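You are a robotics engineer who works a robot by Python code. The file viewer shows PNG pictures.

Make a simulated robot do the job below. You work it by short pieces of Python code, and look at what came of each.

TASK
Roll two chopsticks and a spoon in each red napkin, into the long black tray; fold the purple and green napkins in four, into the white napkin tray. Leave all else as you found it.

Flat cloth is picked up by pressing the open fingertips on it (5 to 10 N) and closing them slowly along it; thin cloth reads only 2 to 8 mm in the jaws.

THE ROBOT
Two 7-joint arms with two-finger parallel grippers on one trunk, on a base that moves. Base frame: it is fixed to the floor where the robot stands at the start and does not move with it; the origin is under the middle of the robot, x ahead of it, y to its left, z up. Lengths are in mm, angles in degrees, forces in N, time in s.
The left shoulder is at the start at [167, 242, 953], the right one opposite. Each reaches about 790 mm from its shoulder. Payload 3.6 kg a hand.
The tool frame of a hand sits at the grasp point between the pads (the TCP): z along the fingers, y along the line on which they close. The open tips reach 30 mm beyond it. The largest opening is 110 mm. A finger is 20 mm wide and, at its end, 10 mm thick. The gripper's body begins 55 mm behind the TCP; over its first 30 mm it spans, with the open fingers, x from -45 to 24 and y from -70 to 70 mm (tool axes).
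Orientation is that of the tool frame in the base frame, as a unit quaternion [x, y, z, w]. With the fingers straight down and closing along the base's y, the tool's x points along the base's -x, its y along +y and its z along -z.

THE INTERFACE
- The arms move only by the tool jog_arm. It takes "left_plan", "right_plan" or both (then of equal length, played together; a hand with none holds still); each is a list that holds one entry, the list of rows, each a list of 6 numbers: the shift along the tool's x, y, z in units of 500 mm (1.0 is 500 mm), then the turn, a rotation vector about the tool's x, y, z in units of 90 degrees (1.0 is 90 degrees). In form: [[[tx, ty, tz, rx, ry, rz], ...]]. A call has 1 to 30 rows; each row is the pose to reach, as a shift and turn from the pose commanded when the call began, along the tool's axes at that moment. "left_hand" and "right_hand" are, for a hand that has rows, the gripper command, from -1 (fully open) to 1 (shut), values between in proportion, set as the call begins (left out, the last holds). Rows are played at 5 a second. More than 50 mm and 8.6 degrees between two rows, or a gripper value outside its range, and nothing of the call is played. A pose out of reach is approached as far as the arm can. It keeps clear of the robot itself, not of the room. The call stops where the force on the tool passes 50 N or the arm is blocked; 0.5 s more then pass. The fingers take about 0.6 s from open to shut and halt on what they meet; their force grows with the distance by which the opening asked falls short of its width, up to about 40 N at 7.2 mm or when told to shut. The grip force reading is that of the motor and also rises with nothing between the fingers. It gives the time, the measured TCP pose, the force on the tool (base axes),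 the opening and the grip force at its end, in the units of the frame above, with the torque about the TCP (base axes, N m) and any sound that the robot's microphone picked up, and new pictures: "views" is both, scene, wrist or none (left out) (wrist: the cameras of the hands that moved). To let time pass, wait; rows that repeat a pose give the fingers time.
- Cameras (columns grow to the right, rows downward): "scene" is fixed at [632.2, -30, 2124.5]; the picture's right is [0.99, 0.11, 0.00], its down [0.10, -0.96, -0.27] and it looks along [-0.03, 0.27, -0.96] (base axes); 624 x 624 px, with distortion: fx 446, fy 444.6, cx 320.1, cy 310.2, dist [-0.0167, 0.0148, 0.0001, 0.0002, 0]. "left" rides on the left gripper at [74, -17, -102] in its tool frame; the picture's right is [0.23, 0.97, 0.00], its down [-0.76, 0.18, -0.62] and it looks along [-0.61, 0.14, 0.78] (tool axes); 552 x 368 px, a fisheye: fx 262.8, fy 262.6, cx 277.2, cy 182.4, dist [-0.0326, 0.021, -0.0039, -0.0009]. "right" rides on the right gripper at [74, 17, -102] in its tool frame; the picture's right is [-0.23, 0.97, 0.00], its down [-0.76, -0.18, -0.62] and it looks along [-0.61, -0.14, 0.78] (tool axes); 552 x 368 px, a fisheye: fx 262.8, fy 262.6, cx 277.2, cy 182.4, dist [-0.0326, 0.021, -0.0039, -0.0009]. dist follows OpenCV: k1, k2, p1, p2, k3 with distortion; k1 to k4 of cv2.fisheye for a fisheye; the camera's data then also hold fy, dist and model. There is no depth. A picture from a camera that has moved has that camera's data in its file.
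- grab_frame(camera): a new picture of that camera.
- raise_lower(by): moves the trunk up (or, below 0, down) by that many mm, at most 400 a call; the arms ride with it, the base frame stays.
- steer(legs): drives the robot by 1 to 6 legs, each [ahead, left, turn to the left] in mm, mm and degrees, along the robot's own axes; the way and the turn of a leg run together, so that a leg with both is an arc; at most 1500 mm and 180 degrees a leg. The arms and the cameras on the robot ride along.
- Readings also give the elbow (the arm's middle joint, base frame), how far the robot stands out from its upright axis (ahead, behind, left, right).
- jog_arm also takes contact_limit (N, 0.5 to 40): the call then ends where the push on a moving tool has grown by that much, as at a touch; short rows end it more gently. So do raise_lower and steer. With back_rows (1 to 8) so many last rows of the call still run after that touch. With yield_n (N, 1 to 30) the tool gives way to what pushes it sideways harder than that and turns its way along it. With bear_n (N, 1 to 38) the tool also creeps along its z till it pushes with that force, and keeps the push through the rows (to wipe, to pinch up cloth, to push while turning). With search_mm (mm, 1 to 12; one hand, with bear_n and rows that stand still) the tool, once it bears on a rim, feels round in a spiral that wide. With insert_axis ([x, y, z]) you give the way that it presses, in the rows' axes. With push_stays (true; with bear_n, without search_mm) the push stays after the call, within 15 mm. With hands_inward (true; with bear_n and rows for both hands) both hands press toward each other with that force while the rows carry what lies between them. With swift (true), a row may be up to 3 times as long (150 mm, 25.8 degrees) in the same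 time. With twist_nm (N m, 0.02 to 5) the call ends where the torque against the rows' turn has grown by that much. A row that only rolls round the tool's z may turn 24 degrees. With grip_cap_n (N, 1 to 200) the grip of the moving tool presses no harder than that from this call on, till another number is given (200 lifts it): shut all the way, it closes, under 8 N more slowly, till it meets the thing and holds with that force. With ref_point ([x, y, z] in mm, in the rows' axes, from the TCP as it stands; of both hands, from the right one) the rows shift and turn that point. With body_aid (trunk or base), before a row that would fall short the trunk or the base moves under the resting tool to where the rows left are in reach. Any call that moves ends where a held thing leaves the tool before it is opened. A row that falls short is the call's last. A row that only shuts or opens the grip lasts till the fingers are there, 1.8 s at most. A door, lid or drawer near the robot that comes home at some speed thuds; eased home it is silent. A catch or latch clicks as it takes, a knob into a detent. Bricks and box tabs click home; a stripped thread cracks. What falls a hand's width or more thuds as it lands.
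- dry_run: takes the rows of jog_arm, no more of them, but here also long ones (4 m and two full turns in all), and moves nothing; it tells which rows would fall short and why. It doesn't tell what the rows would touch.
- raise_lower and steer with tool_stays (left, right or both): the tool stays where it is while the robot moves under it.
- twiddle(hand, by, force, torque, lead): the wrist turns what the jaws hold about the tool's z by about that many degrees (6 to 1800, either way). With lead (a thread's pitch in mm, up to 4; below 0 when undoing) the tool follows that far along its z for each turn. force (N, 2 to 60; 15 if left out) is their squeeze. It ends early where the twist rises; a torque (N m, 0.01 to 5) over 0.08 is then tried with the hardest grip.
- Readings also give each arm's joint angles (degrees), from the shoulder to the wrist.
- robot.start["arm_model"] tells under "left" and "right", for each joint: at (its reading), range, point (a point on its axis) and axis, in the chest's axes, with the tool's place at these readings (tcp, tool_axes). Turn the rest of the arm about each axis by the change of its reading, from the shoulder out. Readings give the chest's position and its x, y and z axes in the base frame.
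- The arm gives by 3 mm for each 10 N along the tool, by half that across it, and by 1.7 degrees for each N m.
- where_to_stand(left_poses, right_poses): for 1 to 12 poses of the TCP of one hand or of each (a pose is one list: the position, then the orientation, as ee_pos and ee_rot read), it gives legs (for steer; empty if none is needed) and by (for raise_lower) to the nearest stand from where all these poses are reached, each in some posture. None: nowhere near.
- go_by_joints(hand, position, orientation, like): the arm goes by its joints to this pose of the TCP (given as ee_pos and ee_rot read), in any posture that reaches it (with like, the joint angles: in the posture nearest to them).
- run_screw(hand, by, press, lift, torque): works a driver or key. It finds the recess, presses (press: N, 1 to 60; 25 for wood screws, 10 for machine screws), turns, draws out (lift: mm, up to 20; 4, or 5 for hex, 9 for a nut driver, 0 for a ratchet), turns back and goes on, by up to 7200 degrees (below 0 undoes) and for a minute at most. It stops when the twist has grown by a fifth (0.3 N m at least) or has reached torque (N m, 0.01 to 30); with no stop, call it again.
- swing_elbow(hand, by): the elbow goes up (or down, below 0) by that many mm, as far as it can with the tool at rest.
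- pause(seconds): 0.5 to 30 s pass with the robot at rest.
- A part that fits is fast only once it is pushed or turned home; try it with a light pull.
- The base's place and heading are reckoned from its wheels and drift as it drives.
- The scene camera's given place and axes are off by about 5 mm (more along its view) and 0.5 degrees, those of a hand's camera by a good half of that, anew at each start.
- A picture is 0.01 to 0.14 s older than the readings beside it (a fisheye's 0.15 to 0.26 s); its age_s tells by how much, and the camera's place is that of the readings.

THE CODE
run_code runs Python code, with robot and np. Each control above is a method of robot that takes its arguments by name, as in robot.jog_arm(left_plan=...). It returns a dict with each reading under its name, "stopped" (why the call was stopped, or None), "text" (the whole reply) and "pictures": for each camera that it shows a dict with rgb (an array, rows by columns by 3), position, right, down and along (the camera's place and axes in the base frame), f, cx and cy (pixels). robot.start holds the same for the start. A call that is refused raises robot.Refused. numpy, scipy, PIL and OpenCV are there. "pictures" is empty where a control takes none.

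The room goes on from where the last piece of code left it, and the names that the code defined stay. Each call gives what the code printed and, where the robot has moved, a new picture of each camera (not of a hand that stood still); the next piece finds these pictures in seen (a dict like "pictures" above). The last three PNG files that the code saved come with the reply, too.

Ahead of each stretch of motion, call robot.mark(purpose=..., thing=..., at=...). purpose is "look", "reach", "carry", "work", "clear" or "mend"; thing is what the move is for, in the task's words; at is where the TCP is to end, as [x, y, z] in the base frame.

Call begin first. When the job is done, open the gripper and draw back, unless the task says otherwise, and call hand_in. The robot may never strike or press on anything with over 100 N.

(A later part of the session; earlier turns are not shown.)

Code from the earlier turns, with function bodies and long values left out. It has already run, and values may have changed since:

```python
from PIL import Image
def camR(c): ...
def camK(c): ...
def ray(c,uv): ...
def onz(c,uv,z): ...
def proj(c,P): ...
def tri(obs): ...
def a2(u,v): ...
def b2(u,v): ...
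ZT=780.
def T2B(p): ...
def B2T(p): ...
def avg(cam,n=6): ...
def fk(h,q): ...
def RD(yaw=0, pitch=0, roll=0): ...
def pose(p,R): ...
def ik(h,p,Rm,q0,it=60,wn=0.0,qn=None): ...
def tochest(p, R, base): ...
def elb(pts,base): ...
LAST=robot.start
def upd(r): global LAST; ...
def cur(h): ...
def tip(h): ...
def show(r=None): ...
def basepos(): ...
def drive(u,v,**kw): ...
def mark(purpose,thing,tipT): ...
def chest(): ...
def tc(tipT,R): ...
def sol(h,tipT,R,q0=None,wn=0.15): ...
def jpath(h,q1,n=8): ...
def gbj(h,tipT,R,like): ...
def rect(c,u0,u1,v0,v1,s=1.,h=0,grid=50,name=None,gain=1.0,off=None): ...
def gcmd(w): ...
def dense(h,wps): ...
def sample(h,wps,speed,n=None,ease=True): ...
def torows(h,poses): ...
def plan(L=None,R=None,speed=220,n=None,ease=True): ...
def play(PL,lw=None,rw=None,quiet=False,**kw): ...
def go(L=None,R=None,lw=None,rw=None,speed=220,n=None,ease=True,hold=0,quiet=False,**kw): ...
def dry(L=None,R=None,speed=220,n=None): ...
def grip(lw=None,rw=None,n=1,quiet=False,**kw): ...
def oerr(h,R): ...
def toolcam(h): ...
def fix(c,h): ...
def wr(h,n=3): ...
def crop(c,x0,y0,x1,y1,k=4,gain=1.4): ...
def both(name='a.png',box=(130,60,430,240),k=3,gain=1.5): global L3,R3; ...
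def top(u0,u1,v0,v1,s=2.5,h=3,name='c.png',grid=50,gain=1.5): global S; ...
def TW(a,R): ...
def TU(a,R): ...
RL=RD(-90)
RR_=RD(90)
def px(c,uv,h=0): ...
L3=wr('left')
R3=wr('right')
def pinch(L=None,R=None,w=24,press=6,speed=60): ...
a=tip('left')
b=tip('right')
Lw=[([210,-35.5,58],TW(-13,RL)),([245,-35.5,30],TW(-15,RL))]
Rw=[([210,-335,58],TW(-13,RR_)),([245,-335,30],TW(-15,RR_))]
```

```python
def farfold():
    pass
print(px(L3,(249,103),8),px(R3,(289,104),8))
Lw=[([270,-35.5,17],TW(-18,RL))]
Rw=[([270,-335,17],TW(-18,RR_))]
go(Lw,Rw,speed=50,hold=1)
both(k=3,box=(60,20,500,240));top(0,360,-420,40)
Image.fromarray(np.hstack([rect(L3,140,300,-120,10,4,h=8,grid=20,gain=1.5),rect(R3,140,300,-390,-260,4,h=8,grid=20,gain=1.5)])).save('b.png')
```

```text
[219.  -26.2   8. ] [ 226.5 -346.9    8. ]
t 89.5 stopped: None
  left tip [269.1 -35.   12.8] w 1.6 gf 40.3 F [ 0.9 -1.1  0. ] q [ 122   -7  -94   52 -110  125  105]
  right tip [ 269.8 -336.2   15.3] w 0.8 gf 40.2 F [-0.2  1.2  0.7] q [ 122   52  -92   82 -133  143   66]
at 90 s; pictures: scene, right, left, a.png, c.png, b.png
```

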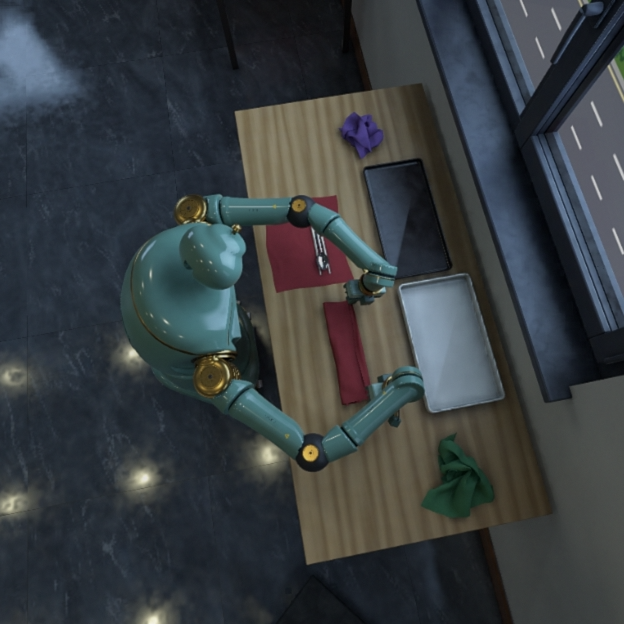

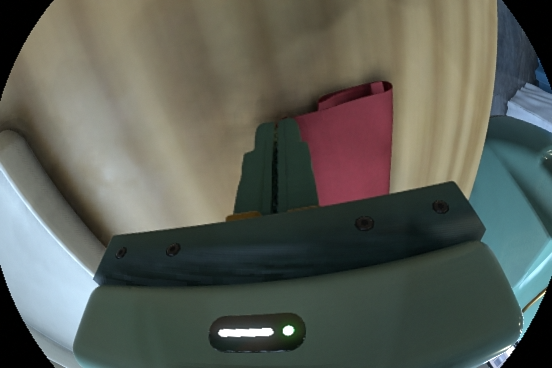

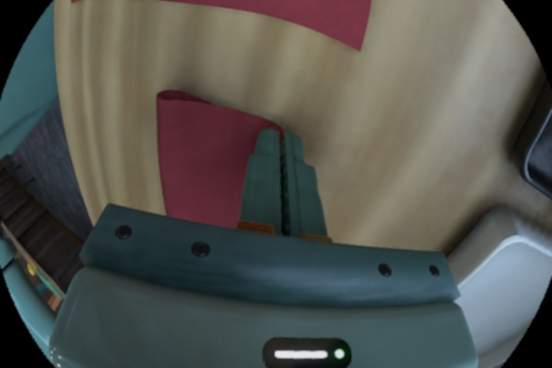

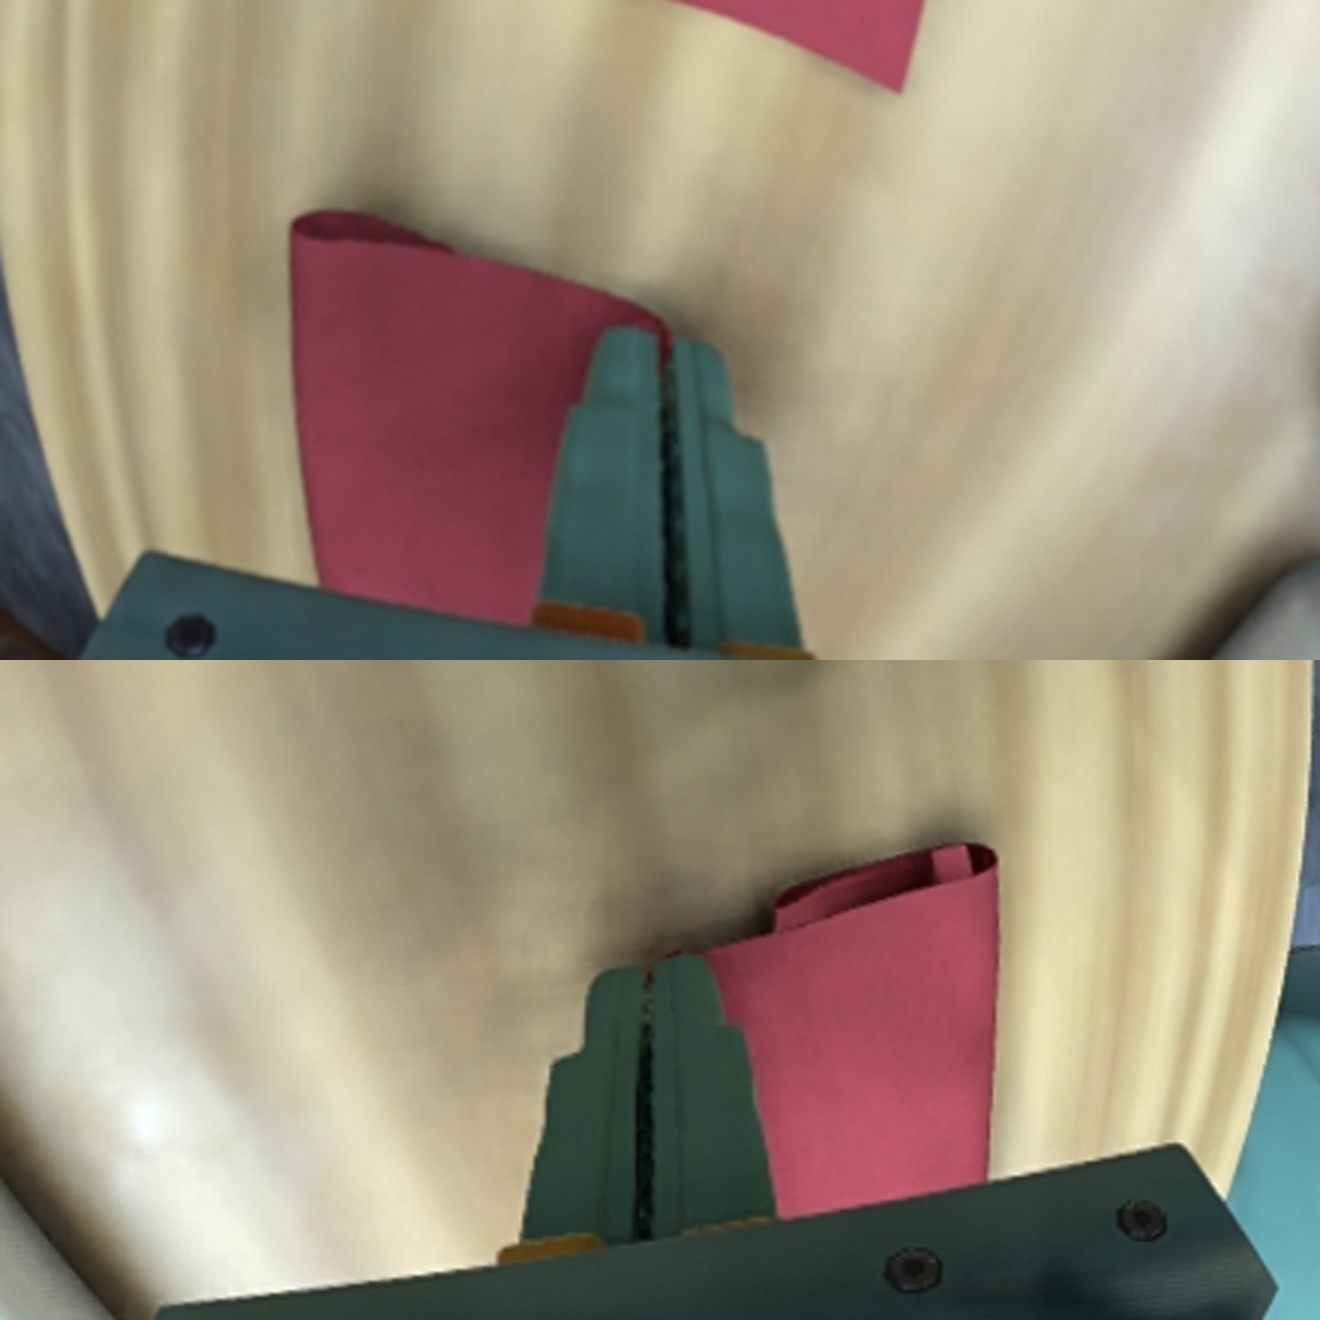

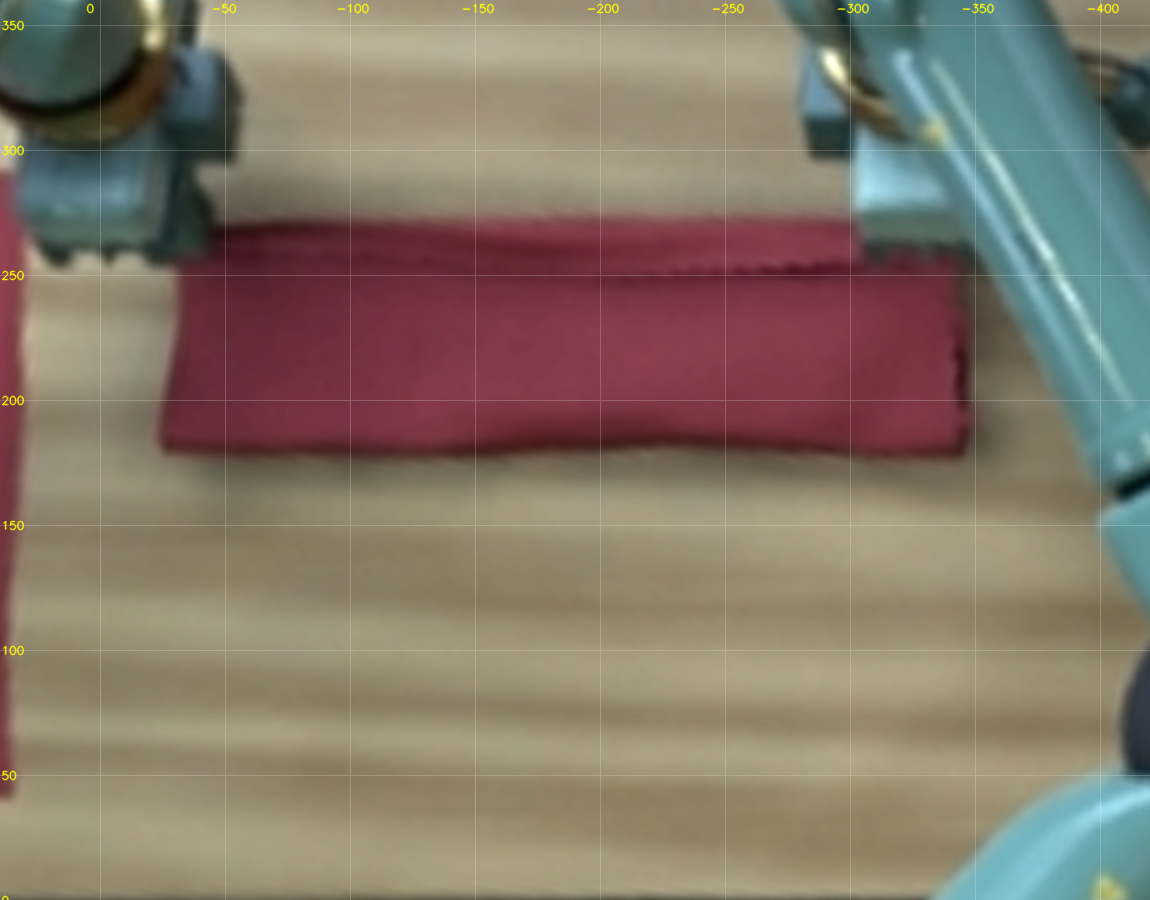

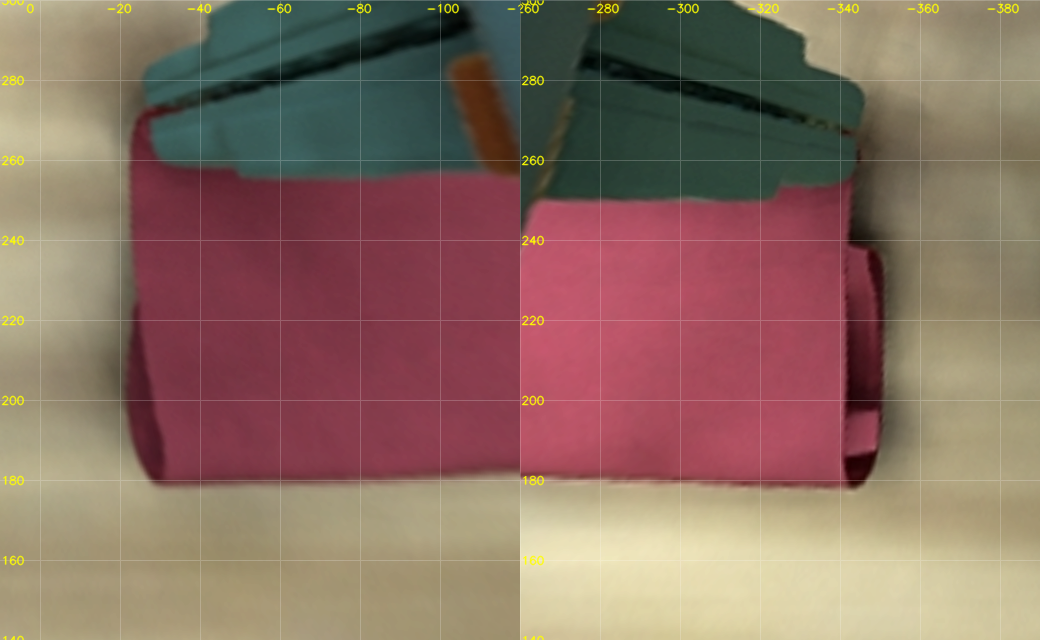

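```python
mark('clear','red napkin',[300,-335,40])
go(L=[([266,-35.5,6],TW(-6,RL))],R=[([266,-335.5,6],TW(-6,RR_))],speed=50,quiet=True)
go(L=[([268,-35.5,5],TW(-3,RL)),([304,-36,5],RL),([308,-40,25],RL),([285,-70,60],RL)],R=[([268,-335.5,5],TW(-3,RR_)),([304,-335,5],RR_),([308,-331,25],RR_),([285,-310,60],RR_)],lw=20,rw=20,speed=80,hold=1)
both(k=3,box=(60,20,500,240));top(0,360,-420,40)
```

```text
t 93.0 stopped: None
  left tip [284.9 -67.6  60.1] w 19.9 gf 0.1 F [-0.8  0.2  0.4] q [ 129   -8  -90   60 -116  117  119]
  right tip [ 285.2 -311.    59.1] w 20.1 gf 0.0 F [0.2 0.8 0.3] q [ 121   56  -79   96 -134  134   82]
at 93 s; pictures: scene, right, left, a.png, c.png
```

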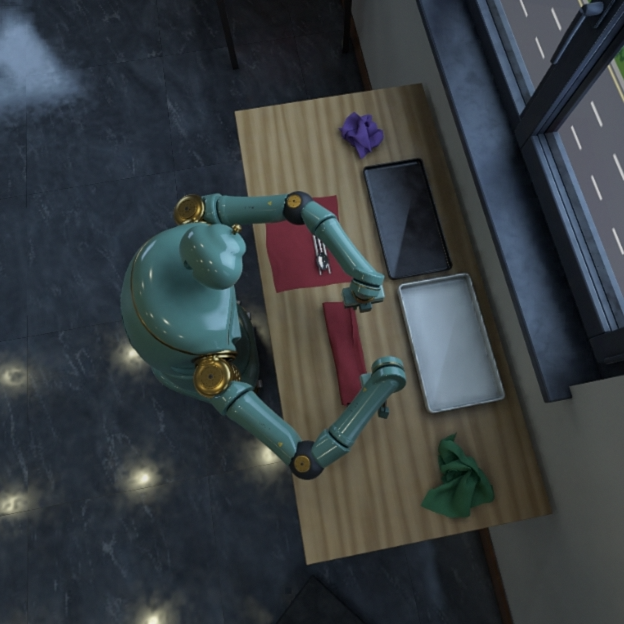

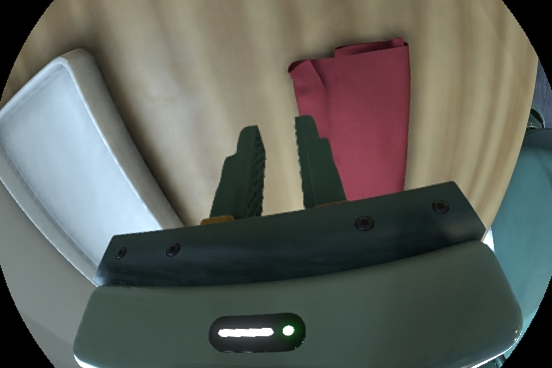

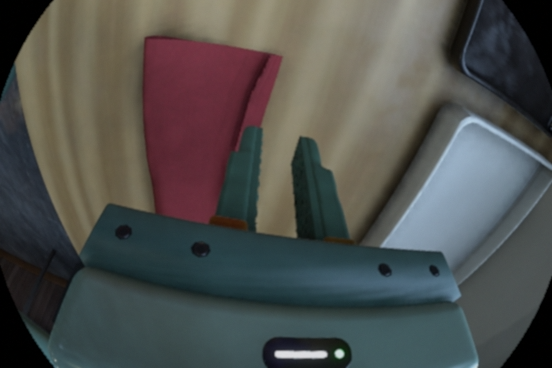

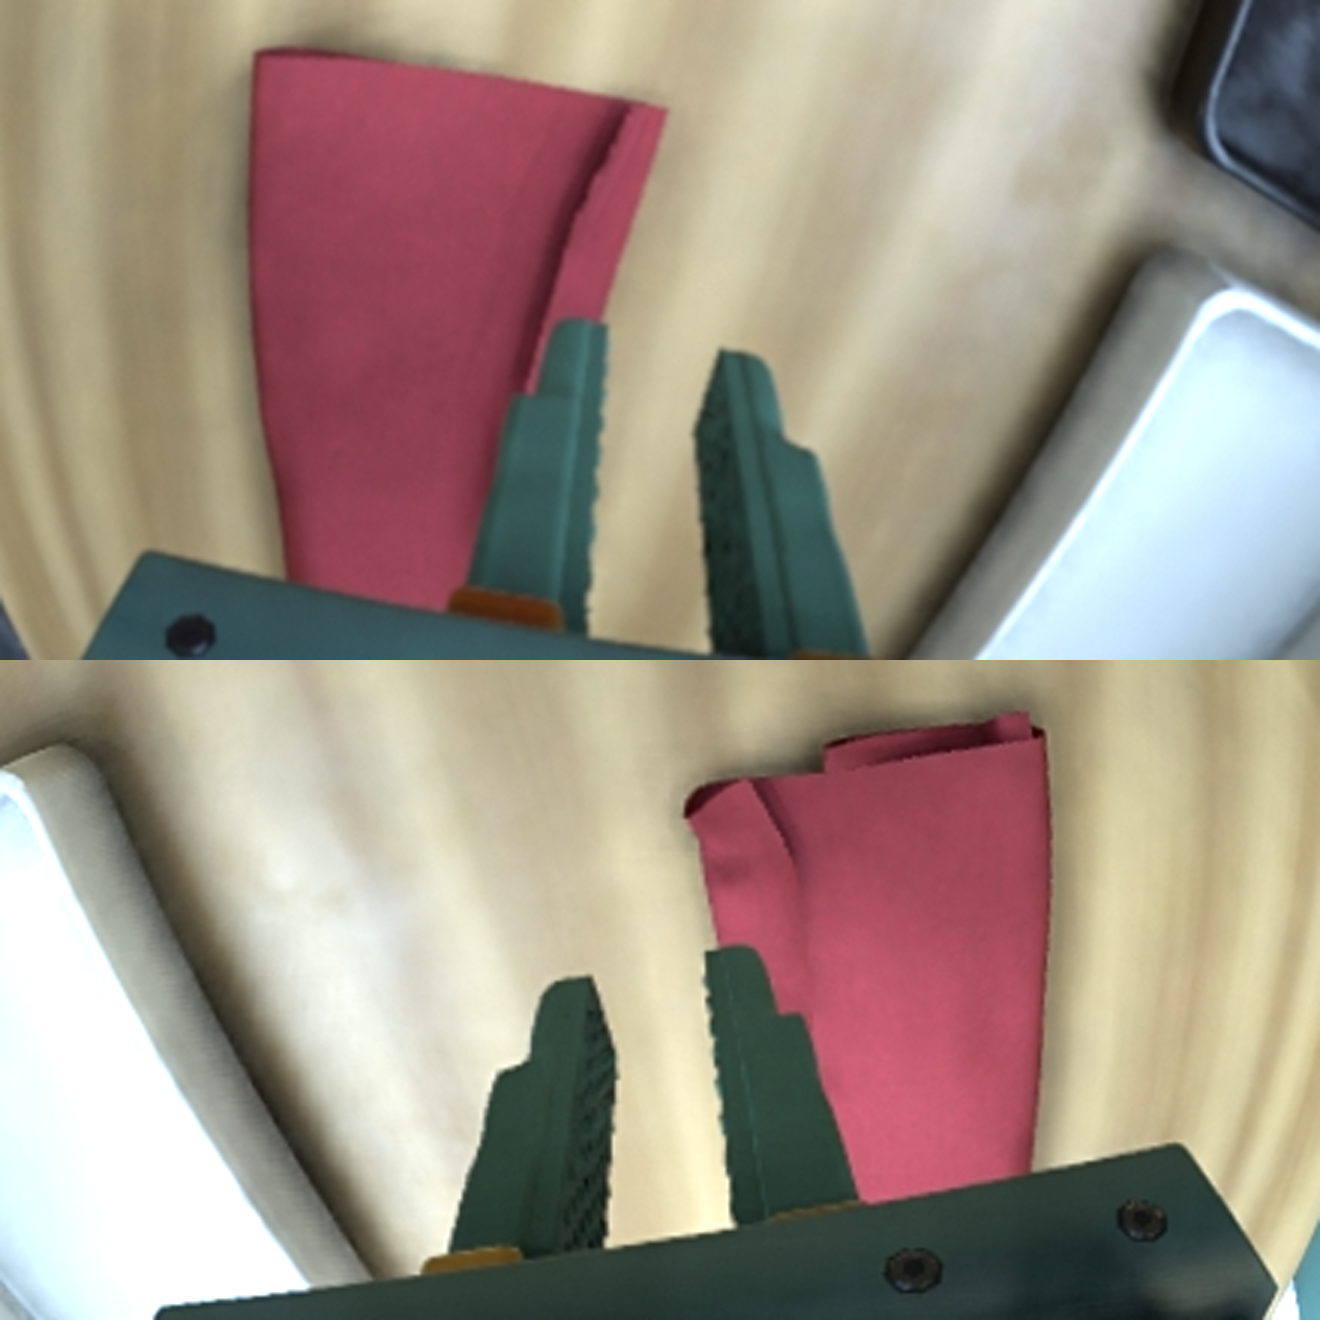

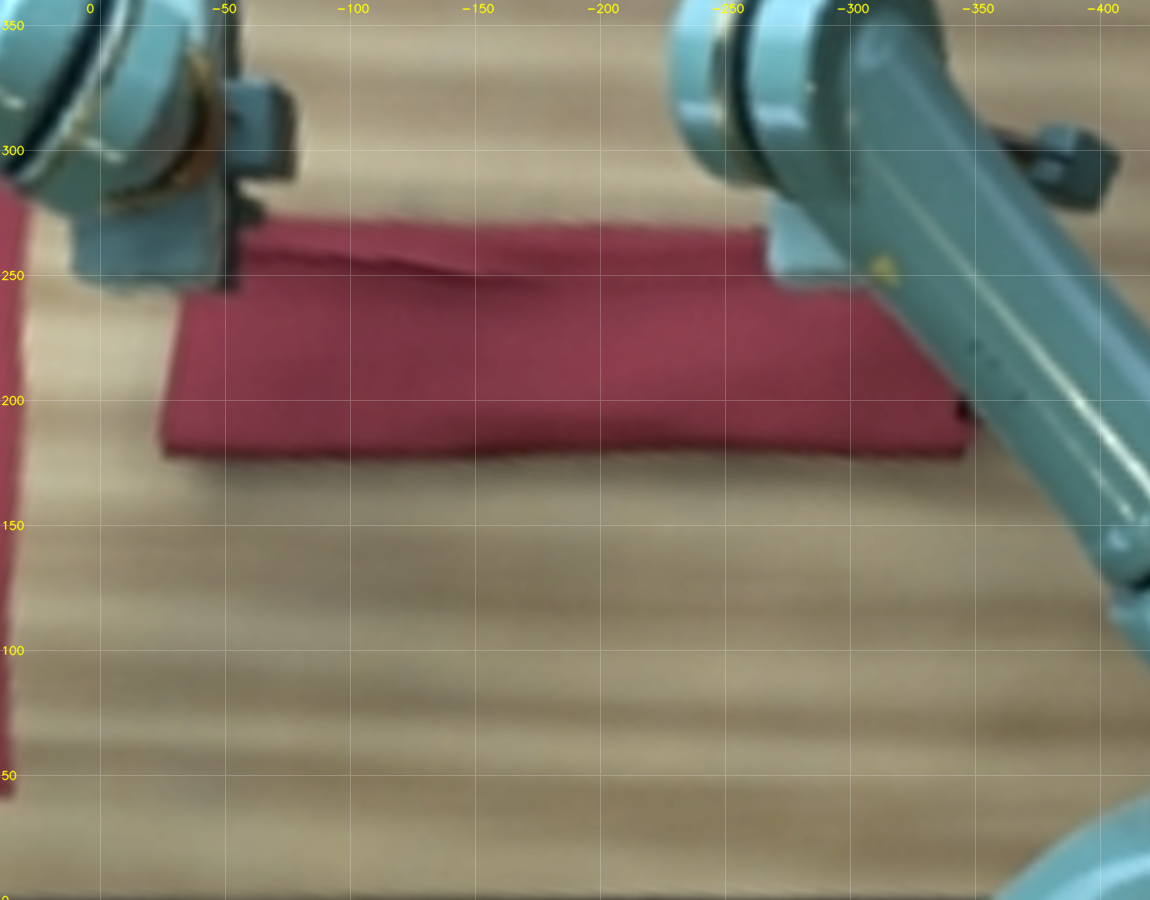

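```python
Lw=[([235,-105,55],RL),([206,-114,32],RL)]
Rw=[([240,-270,55],RR_),([211,-260,32],RR_)]
dry(Lw+[[206,-114,3]],Rw+[[211,-260,3]])
mark('reach','red napkin roll',[211,-260,3])
go(Lw,Rw,lw=76,rw=76,speed=110,hold=1)
L3=wr('left');R3=wr('right')
Image.fromarray(np.hstack([rect(L3,140,300,-200,0,3,h=10,grid=20,gain=1.5),rect(R3,140,300,-380,-180,3,h=10,grid=20,gain=1.5)])).save('b.png')
```

```text
5 every row is in reach
t 94.8 stopped: None
  left tip [ 207.1 -115.5   31.4] w 75.6 gf 0.1 F [ 0.4 -1.   0.8] q [ 125  -12  -87   73 -118  114  137]
  right tip [ 210.5 -258.3   32.7] w 75.7 gf 0.1 F [-0.  -0.1  0.1] q [ 112   60  -72  118 -132  132  101]
at 95 s; pictures: scene, right, left, b.png
```

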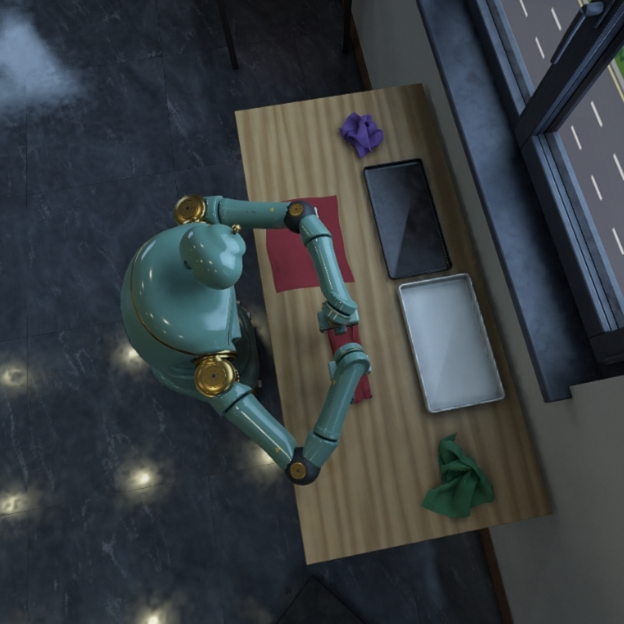

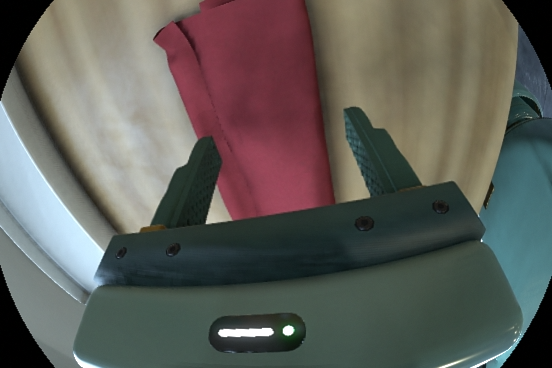

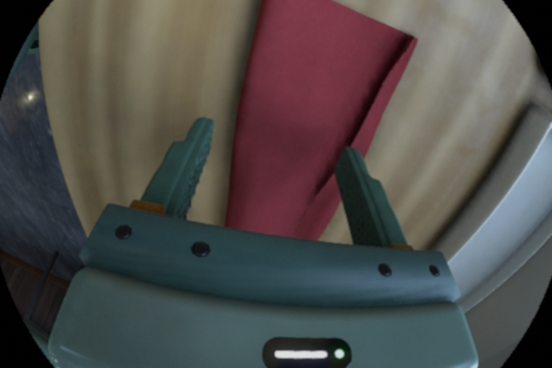

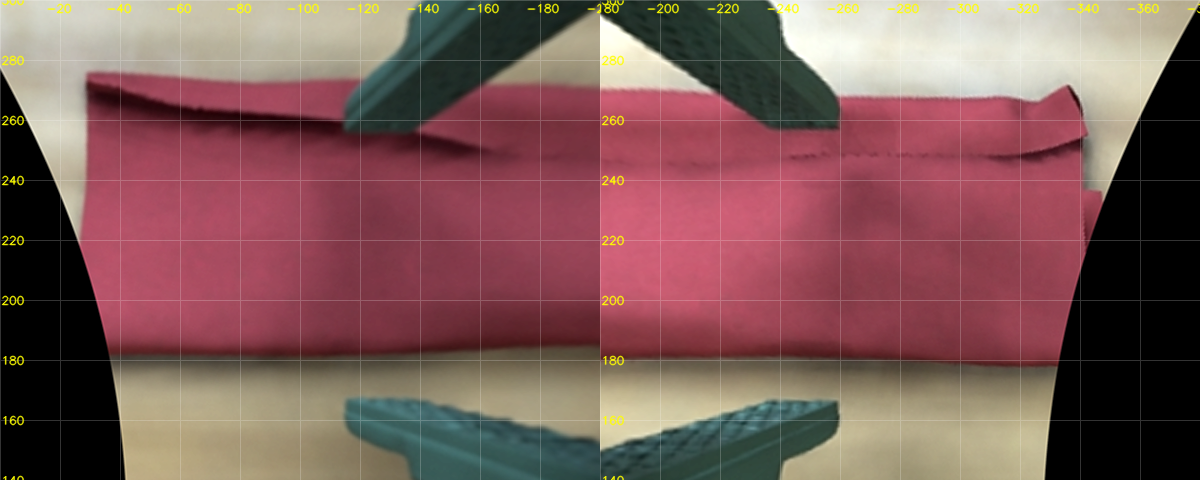

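```python
go(L=[([198,-115,3],RL)],R=[([203,-259,3],RR_)],lw=80,rw=80,speed=50,hold=1)
both(k=2,box=(60,0,500,240),name='b.png')
grip(lw=0,rw=0,n=2,grip_cap_n=7.5)
both(k=3,box=(60,0,500,240));top(100,360,-420,40)
```

```text
t 96.1 stopped: None
  left tip [ 198.2 -115.4    4. ] w 79.6 gf 0.0 F [-0.2  0.9 -0.3] q [ 121  -11  -88   77 -121  113  140]
  right tip [ 204.3 -259.8    1.7] w 79.7 gf 0.0 F [-0.3 -0.3  0.2] q [ 107   62  -71  121 -132  128  104]
t 101.3 stopped: None
  left tip [ 198.4 -115.4    4. ] w 15.2 gf 4.4 F [ 0.6  0.9 -0.3] q [ 121  -11  -88   77 -121  113  140]
  right tip [ 202.9 -260.1    4.5] w 35.4 gf 5.9 F [-1.  -0.   2.6] q [ 107   62  -71  121 -132  128  104]
at 102 s; pictures: scene, right, left, b.png, a.png, c.png
```

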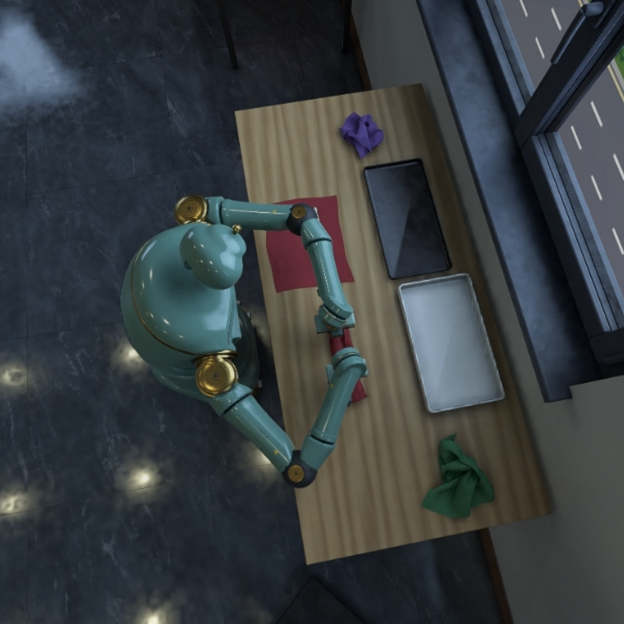

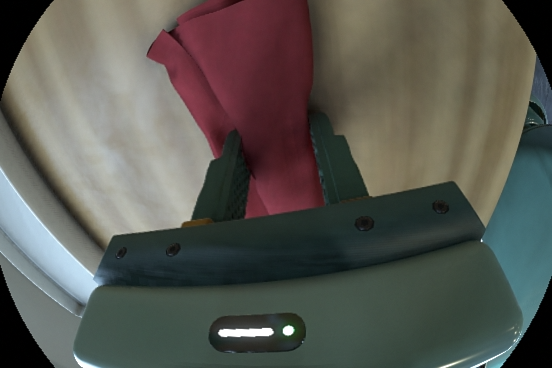

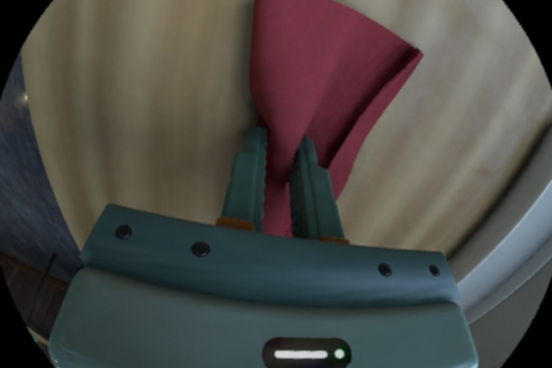

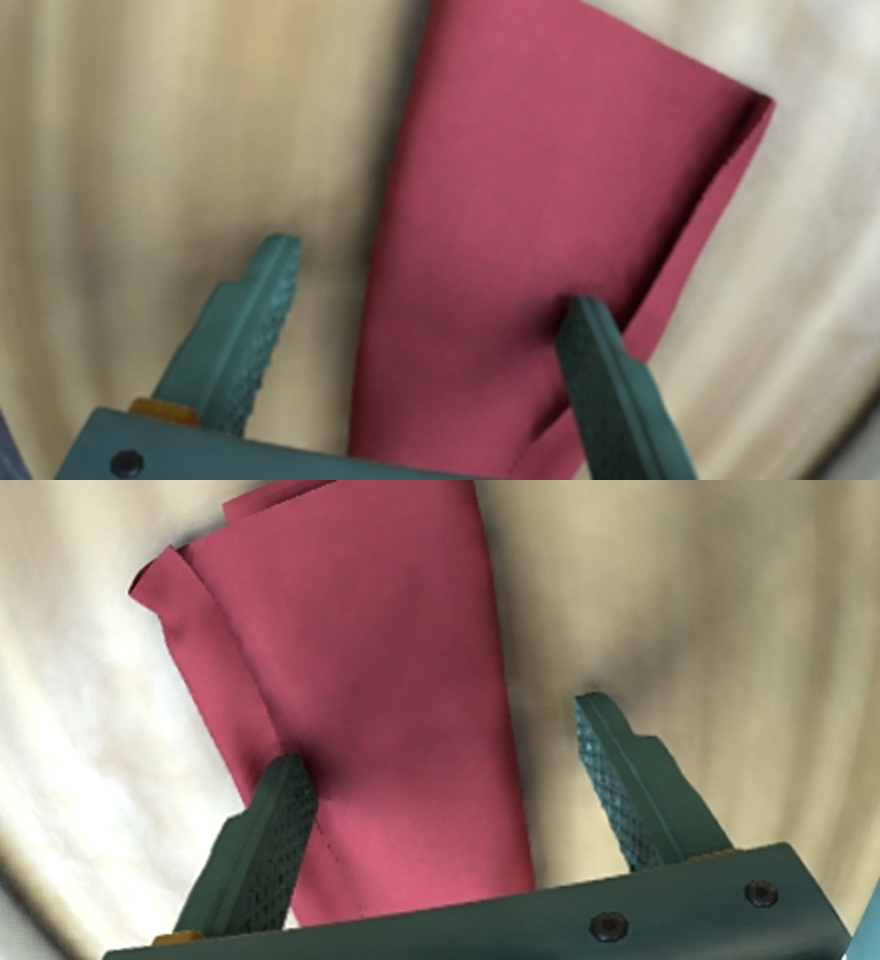

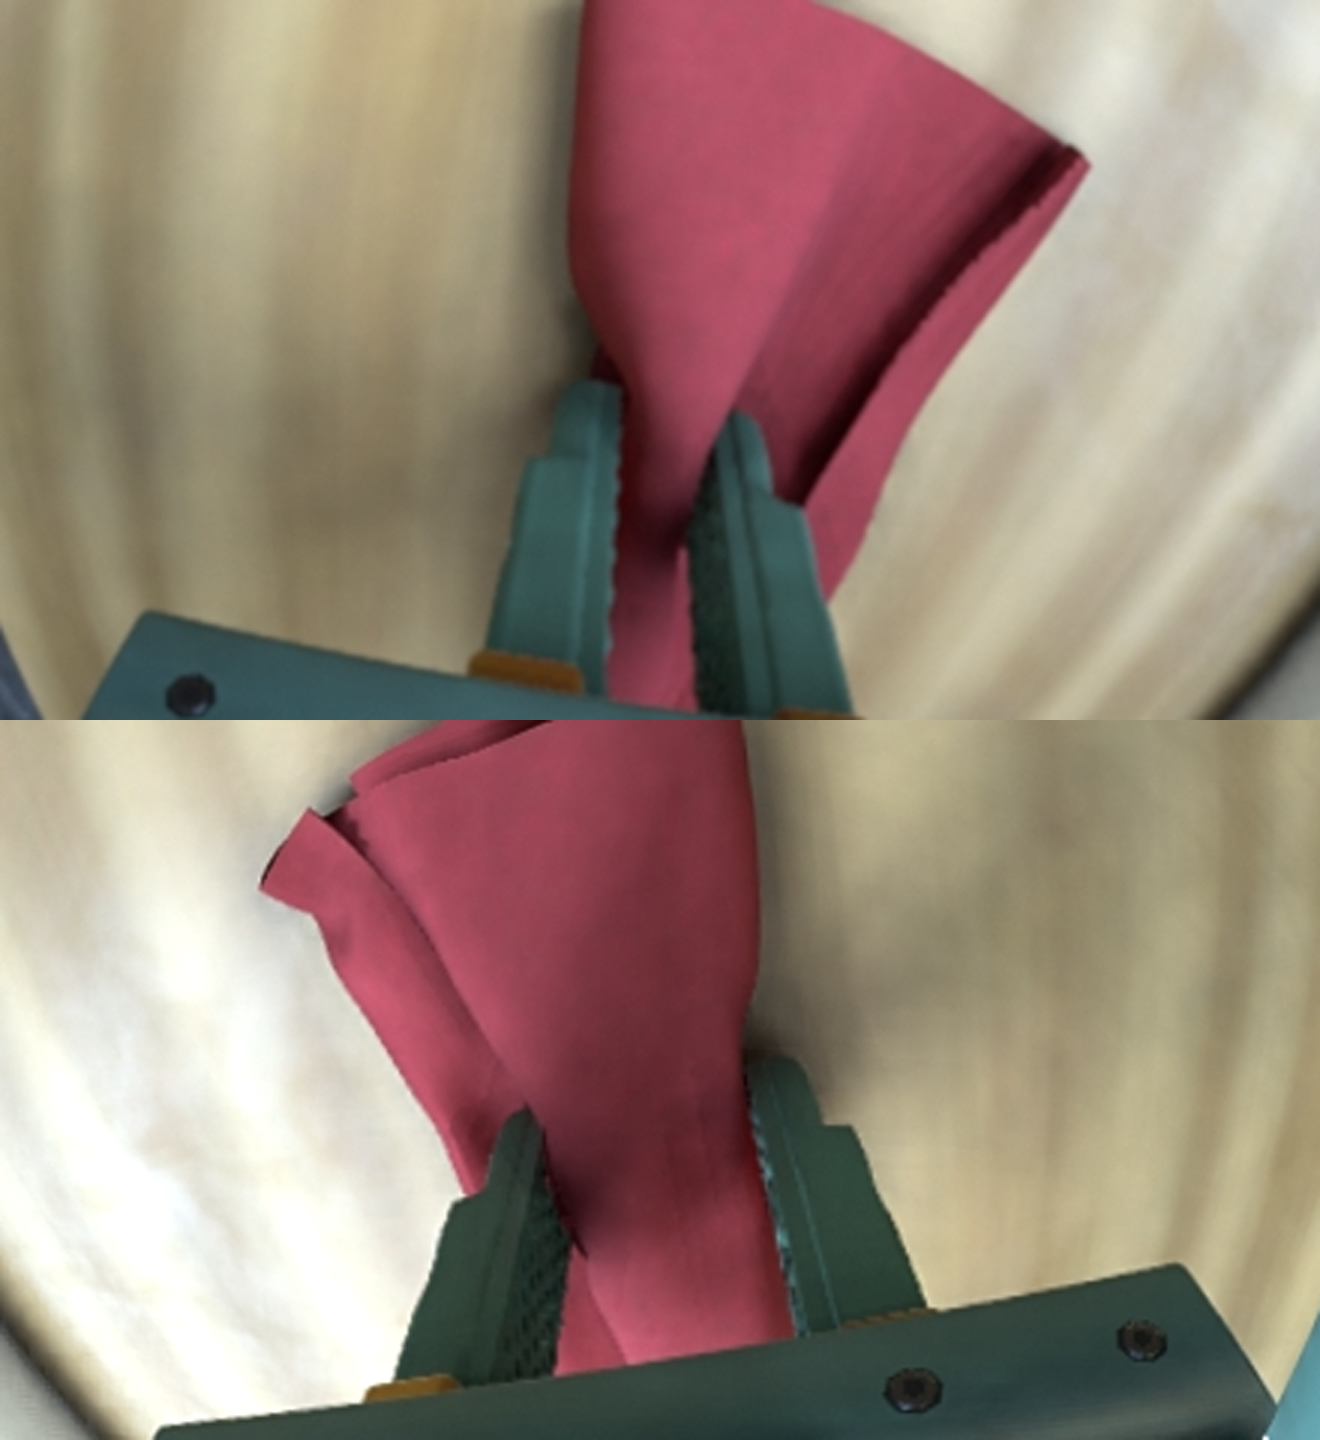

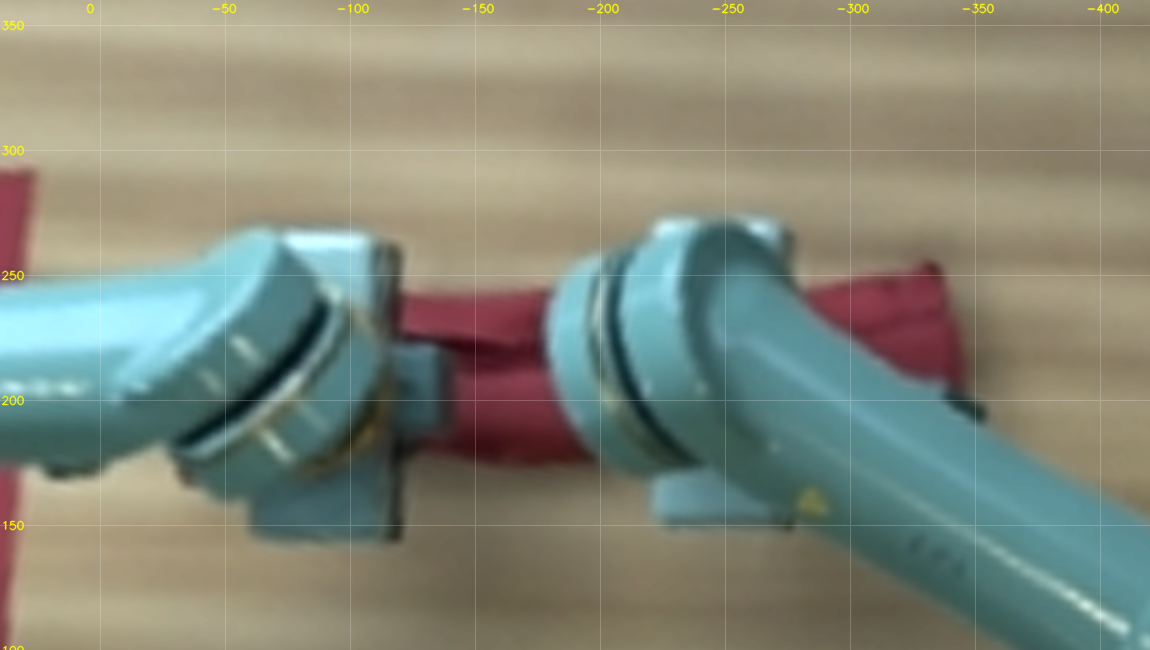

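```python
mark('work','red napkin roll',[205,-260,30])
go(L=[([199,-115.4,30],TW(-8,RL))],R=[([204,-260,30],TW(-8,RR_))],lw=0,rw=0,speed=40,grip_cap_n=20,hold=1)
both(k=3,box=(60,0,500,240));top(100,360,-420,40)
```

```text
t 104.0 stopped: None
  left tip [ 199.2 -115.5   30.2] w 7.6 gf 18.6 F [ 3.  -0.9  0.1] q [ 123  -13  -86   67 -115  119  131]
  right tip [ 204.1 -259.4   28.8] w 12.7 gf 19.7 F [-3.5  1.6 -0.4] q [ 114   58  -75  113 -130  137   96]
at 105 s; pictures: scene, right, left, a.png, c.png
```

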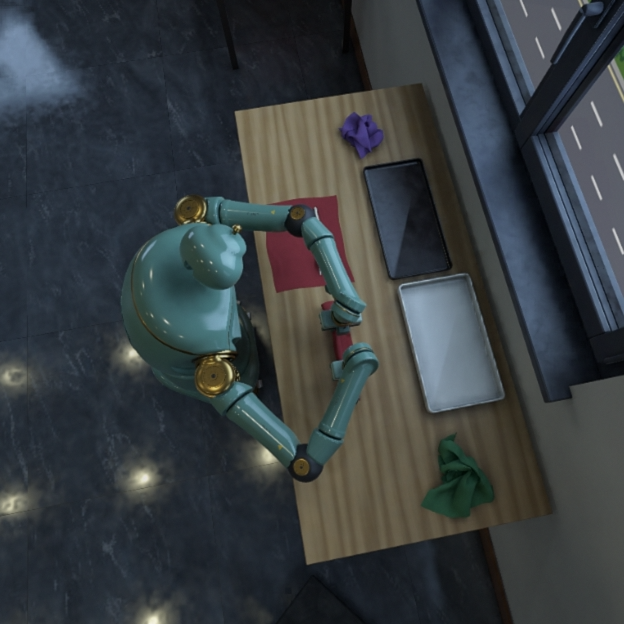

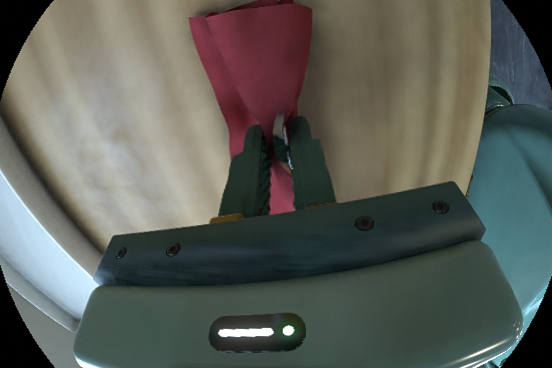

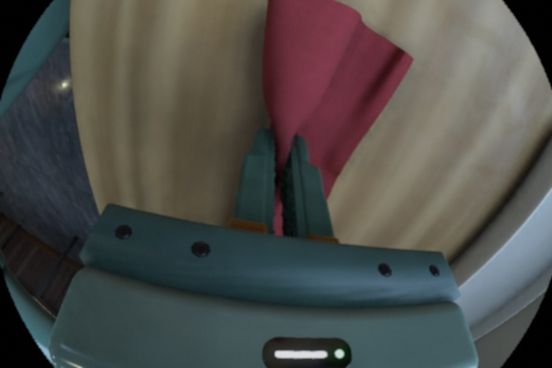

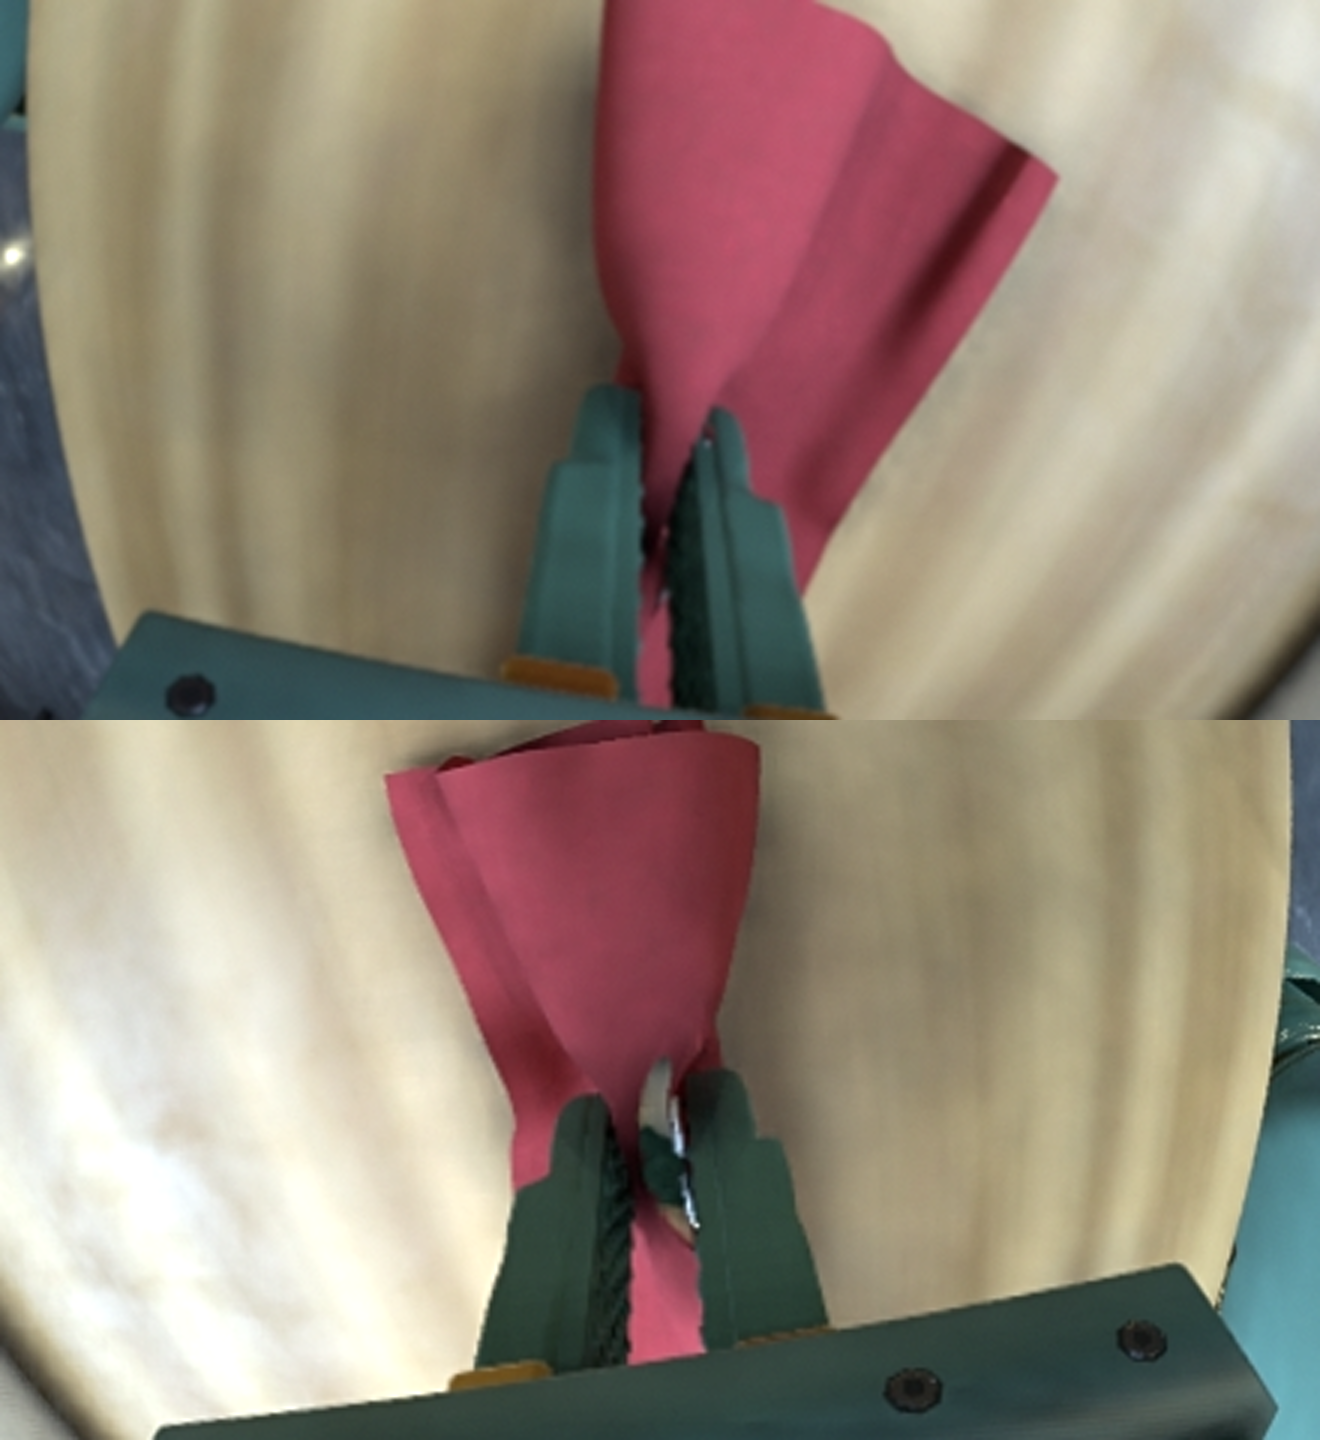

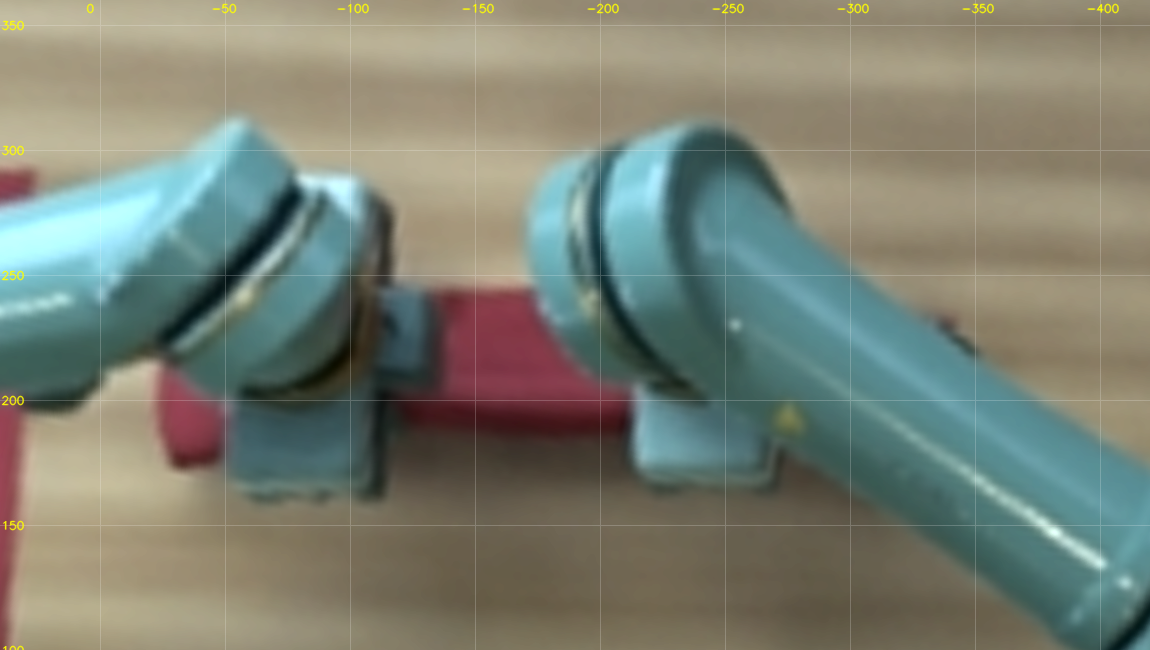

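```python
R3=wr('right',8);L3=wr('left',8)
Image.fromarray(np.hstack([crop(R3,220,70,340,220,k=7,gain=1.8),crop(L3,220,70,340,220,k=7,gain=1.8)])).save('a.png')
show()
```

```text
t 104.0 stopped: None
  left tip [ 199.2 -115.5   30.2] w 7.6 gf 18.6 F [ 3.  -0.9  0.1] q [ 123  -13  -86   67 -115  119  131]
  right tip [ 204.1 -259.4   28.8] w 12.7 gf 19.7 F [-3.5  1.6 -0.4] q [ 114   58  -75  113 -130  137   96]
at 108 s; pictures: a.png
```

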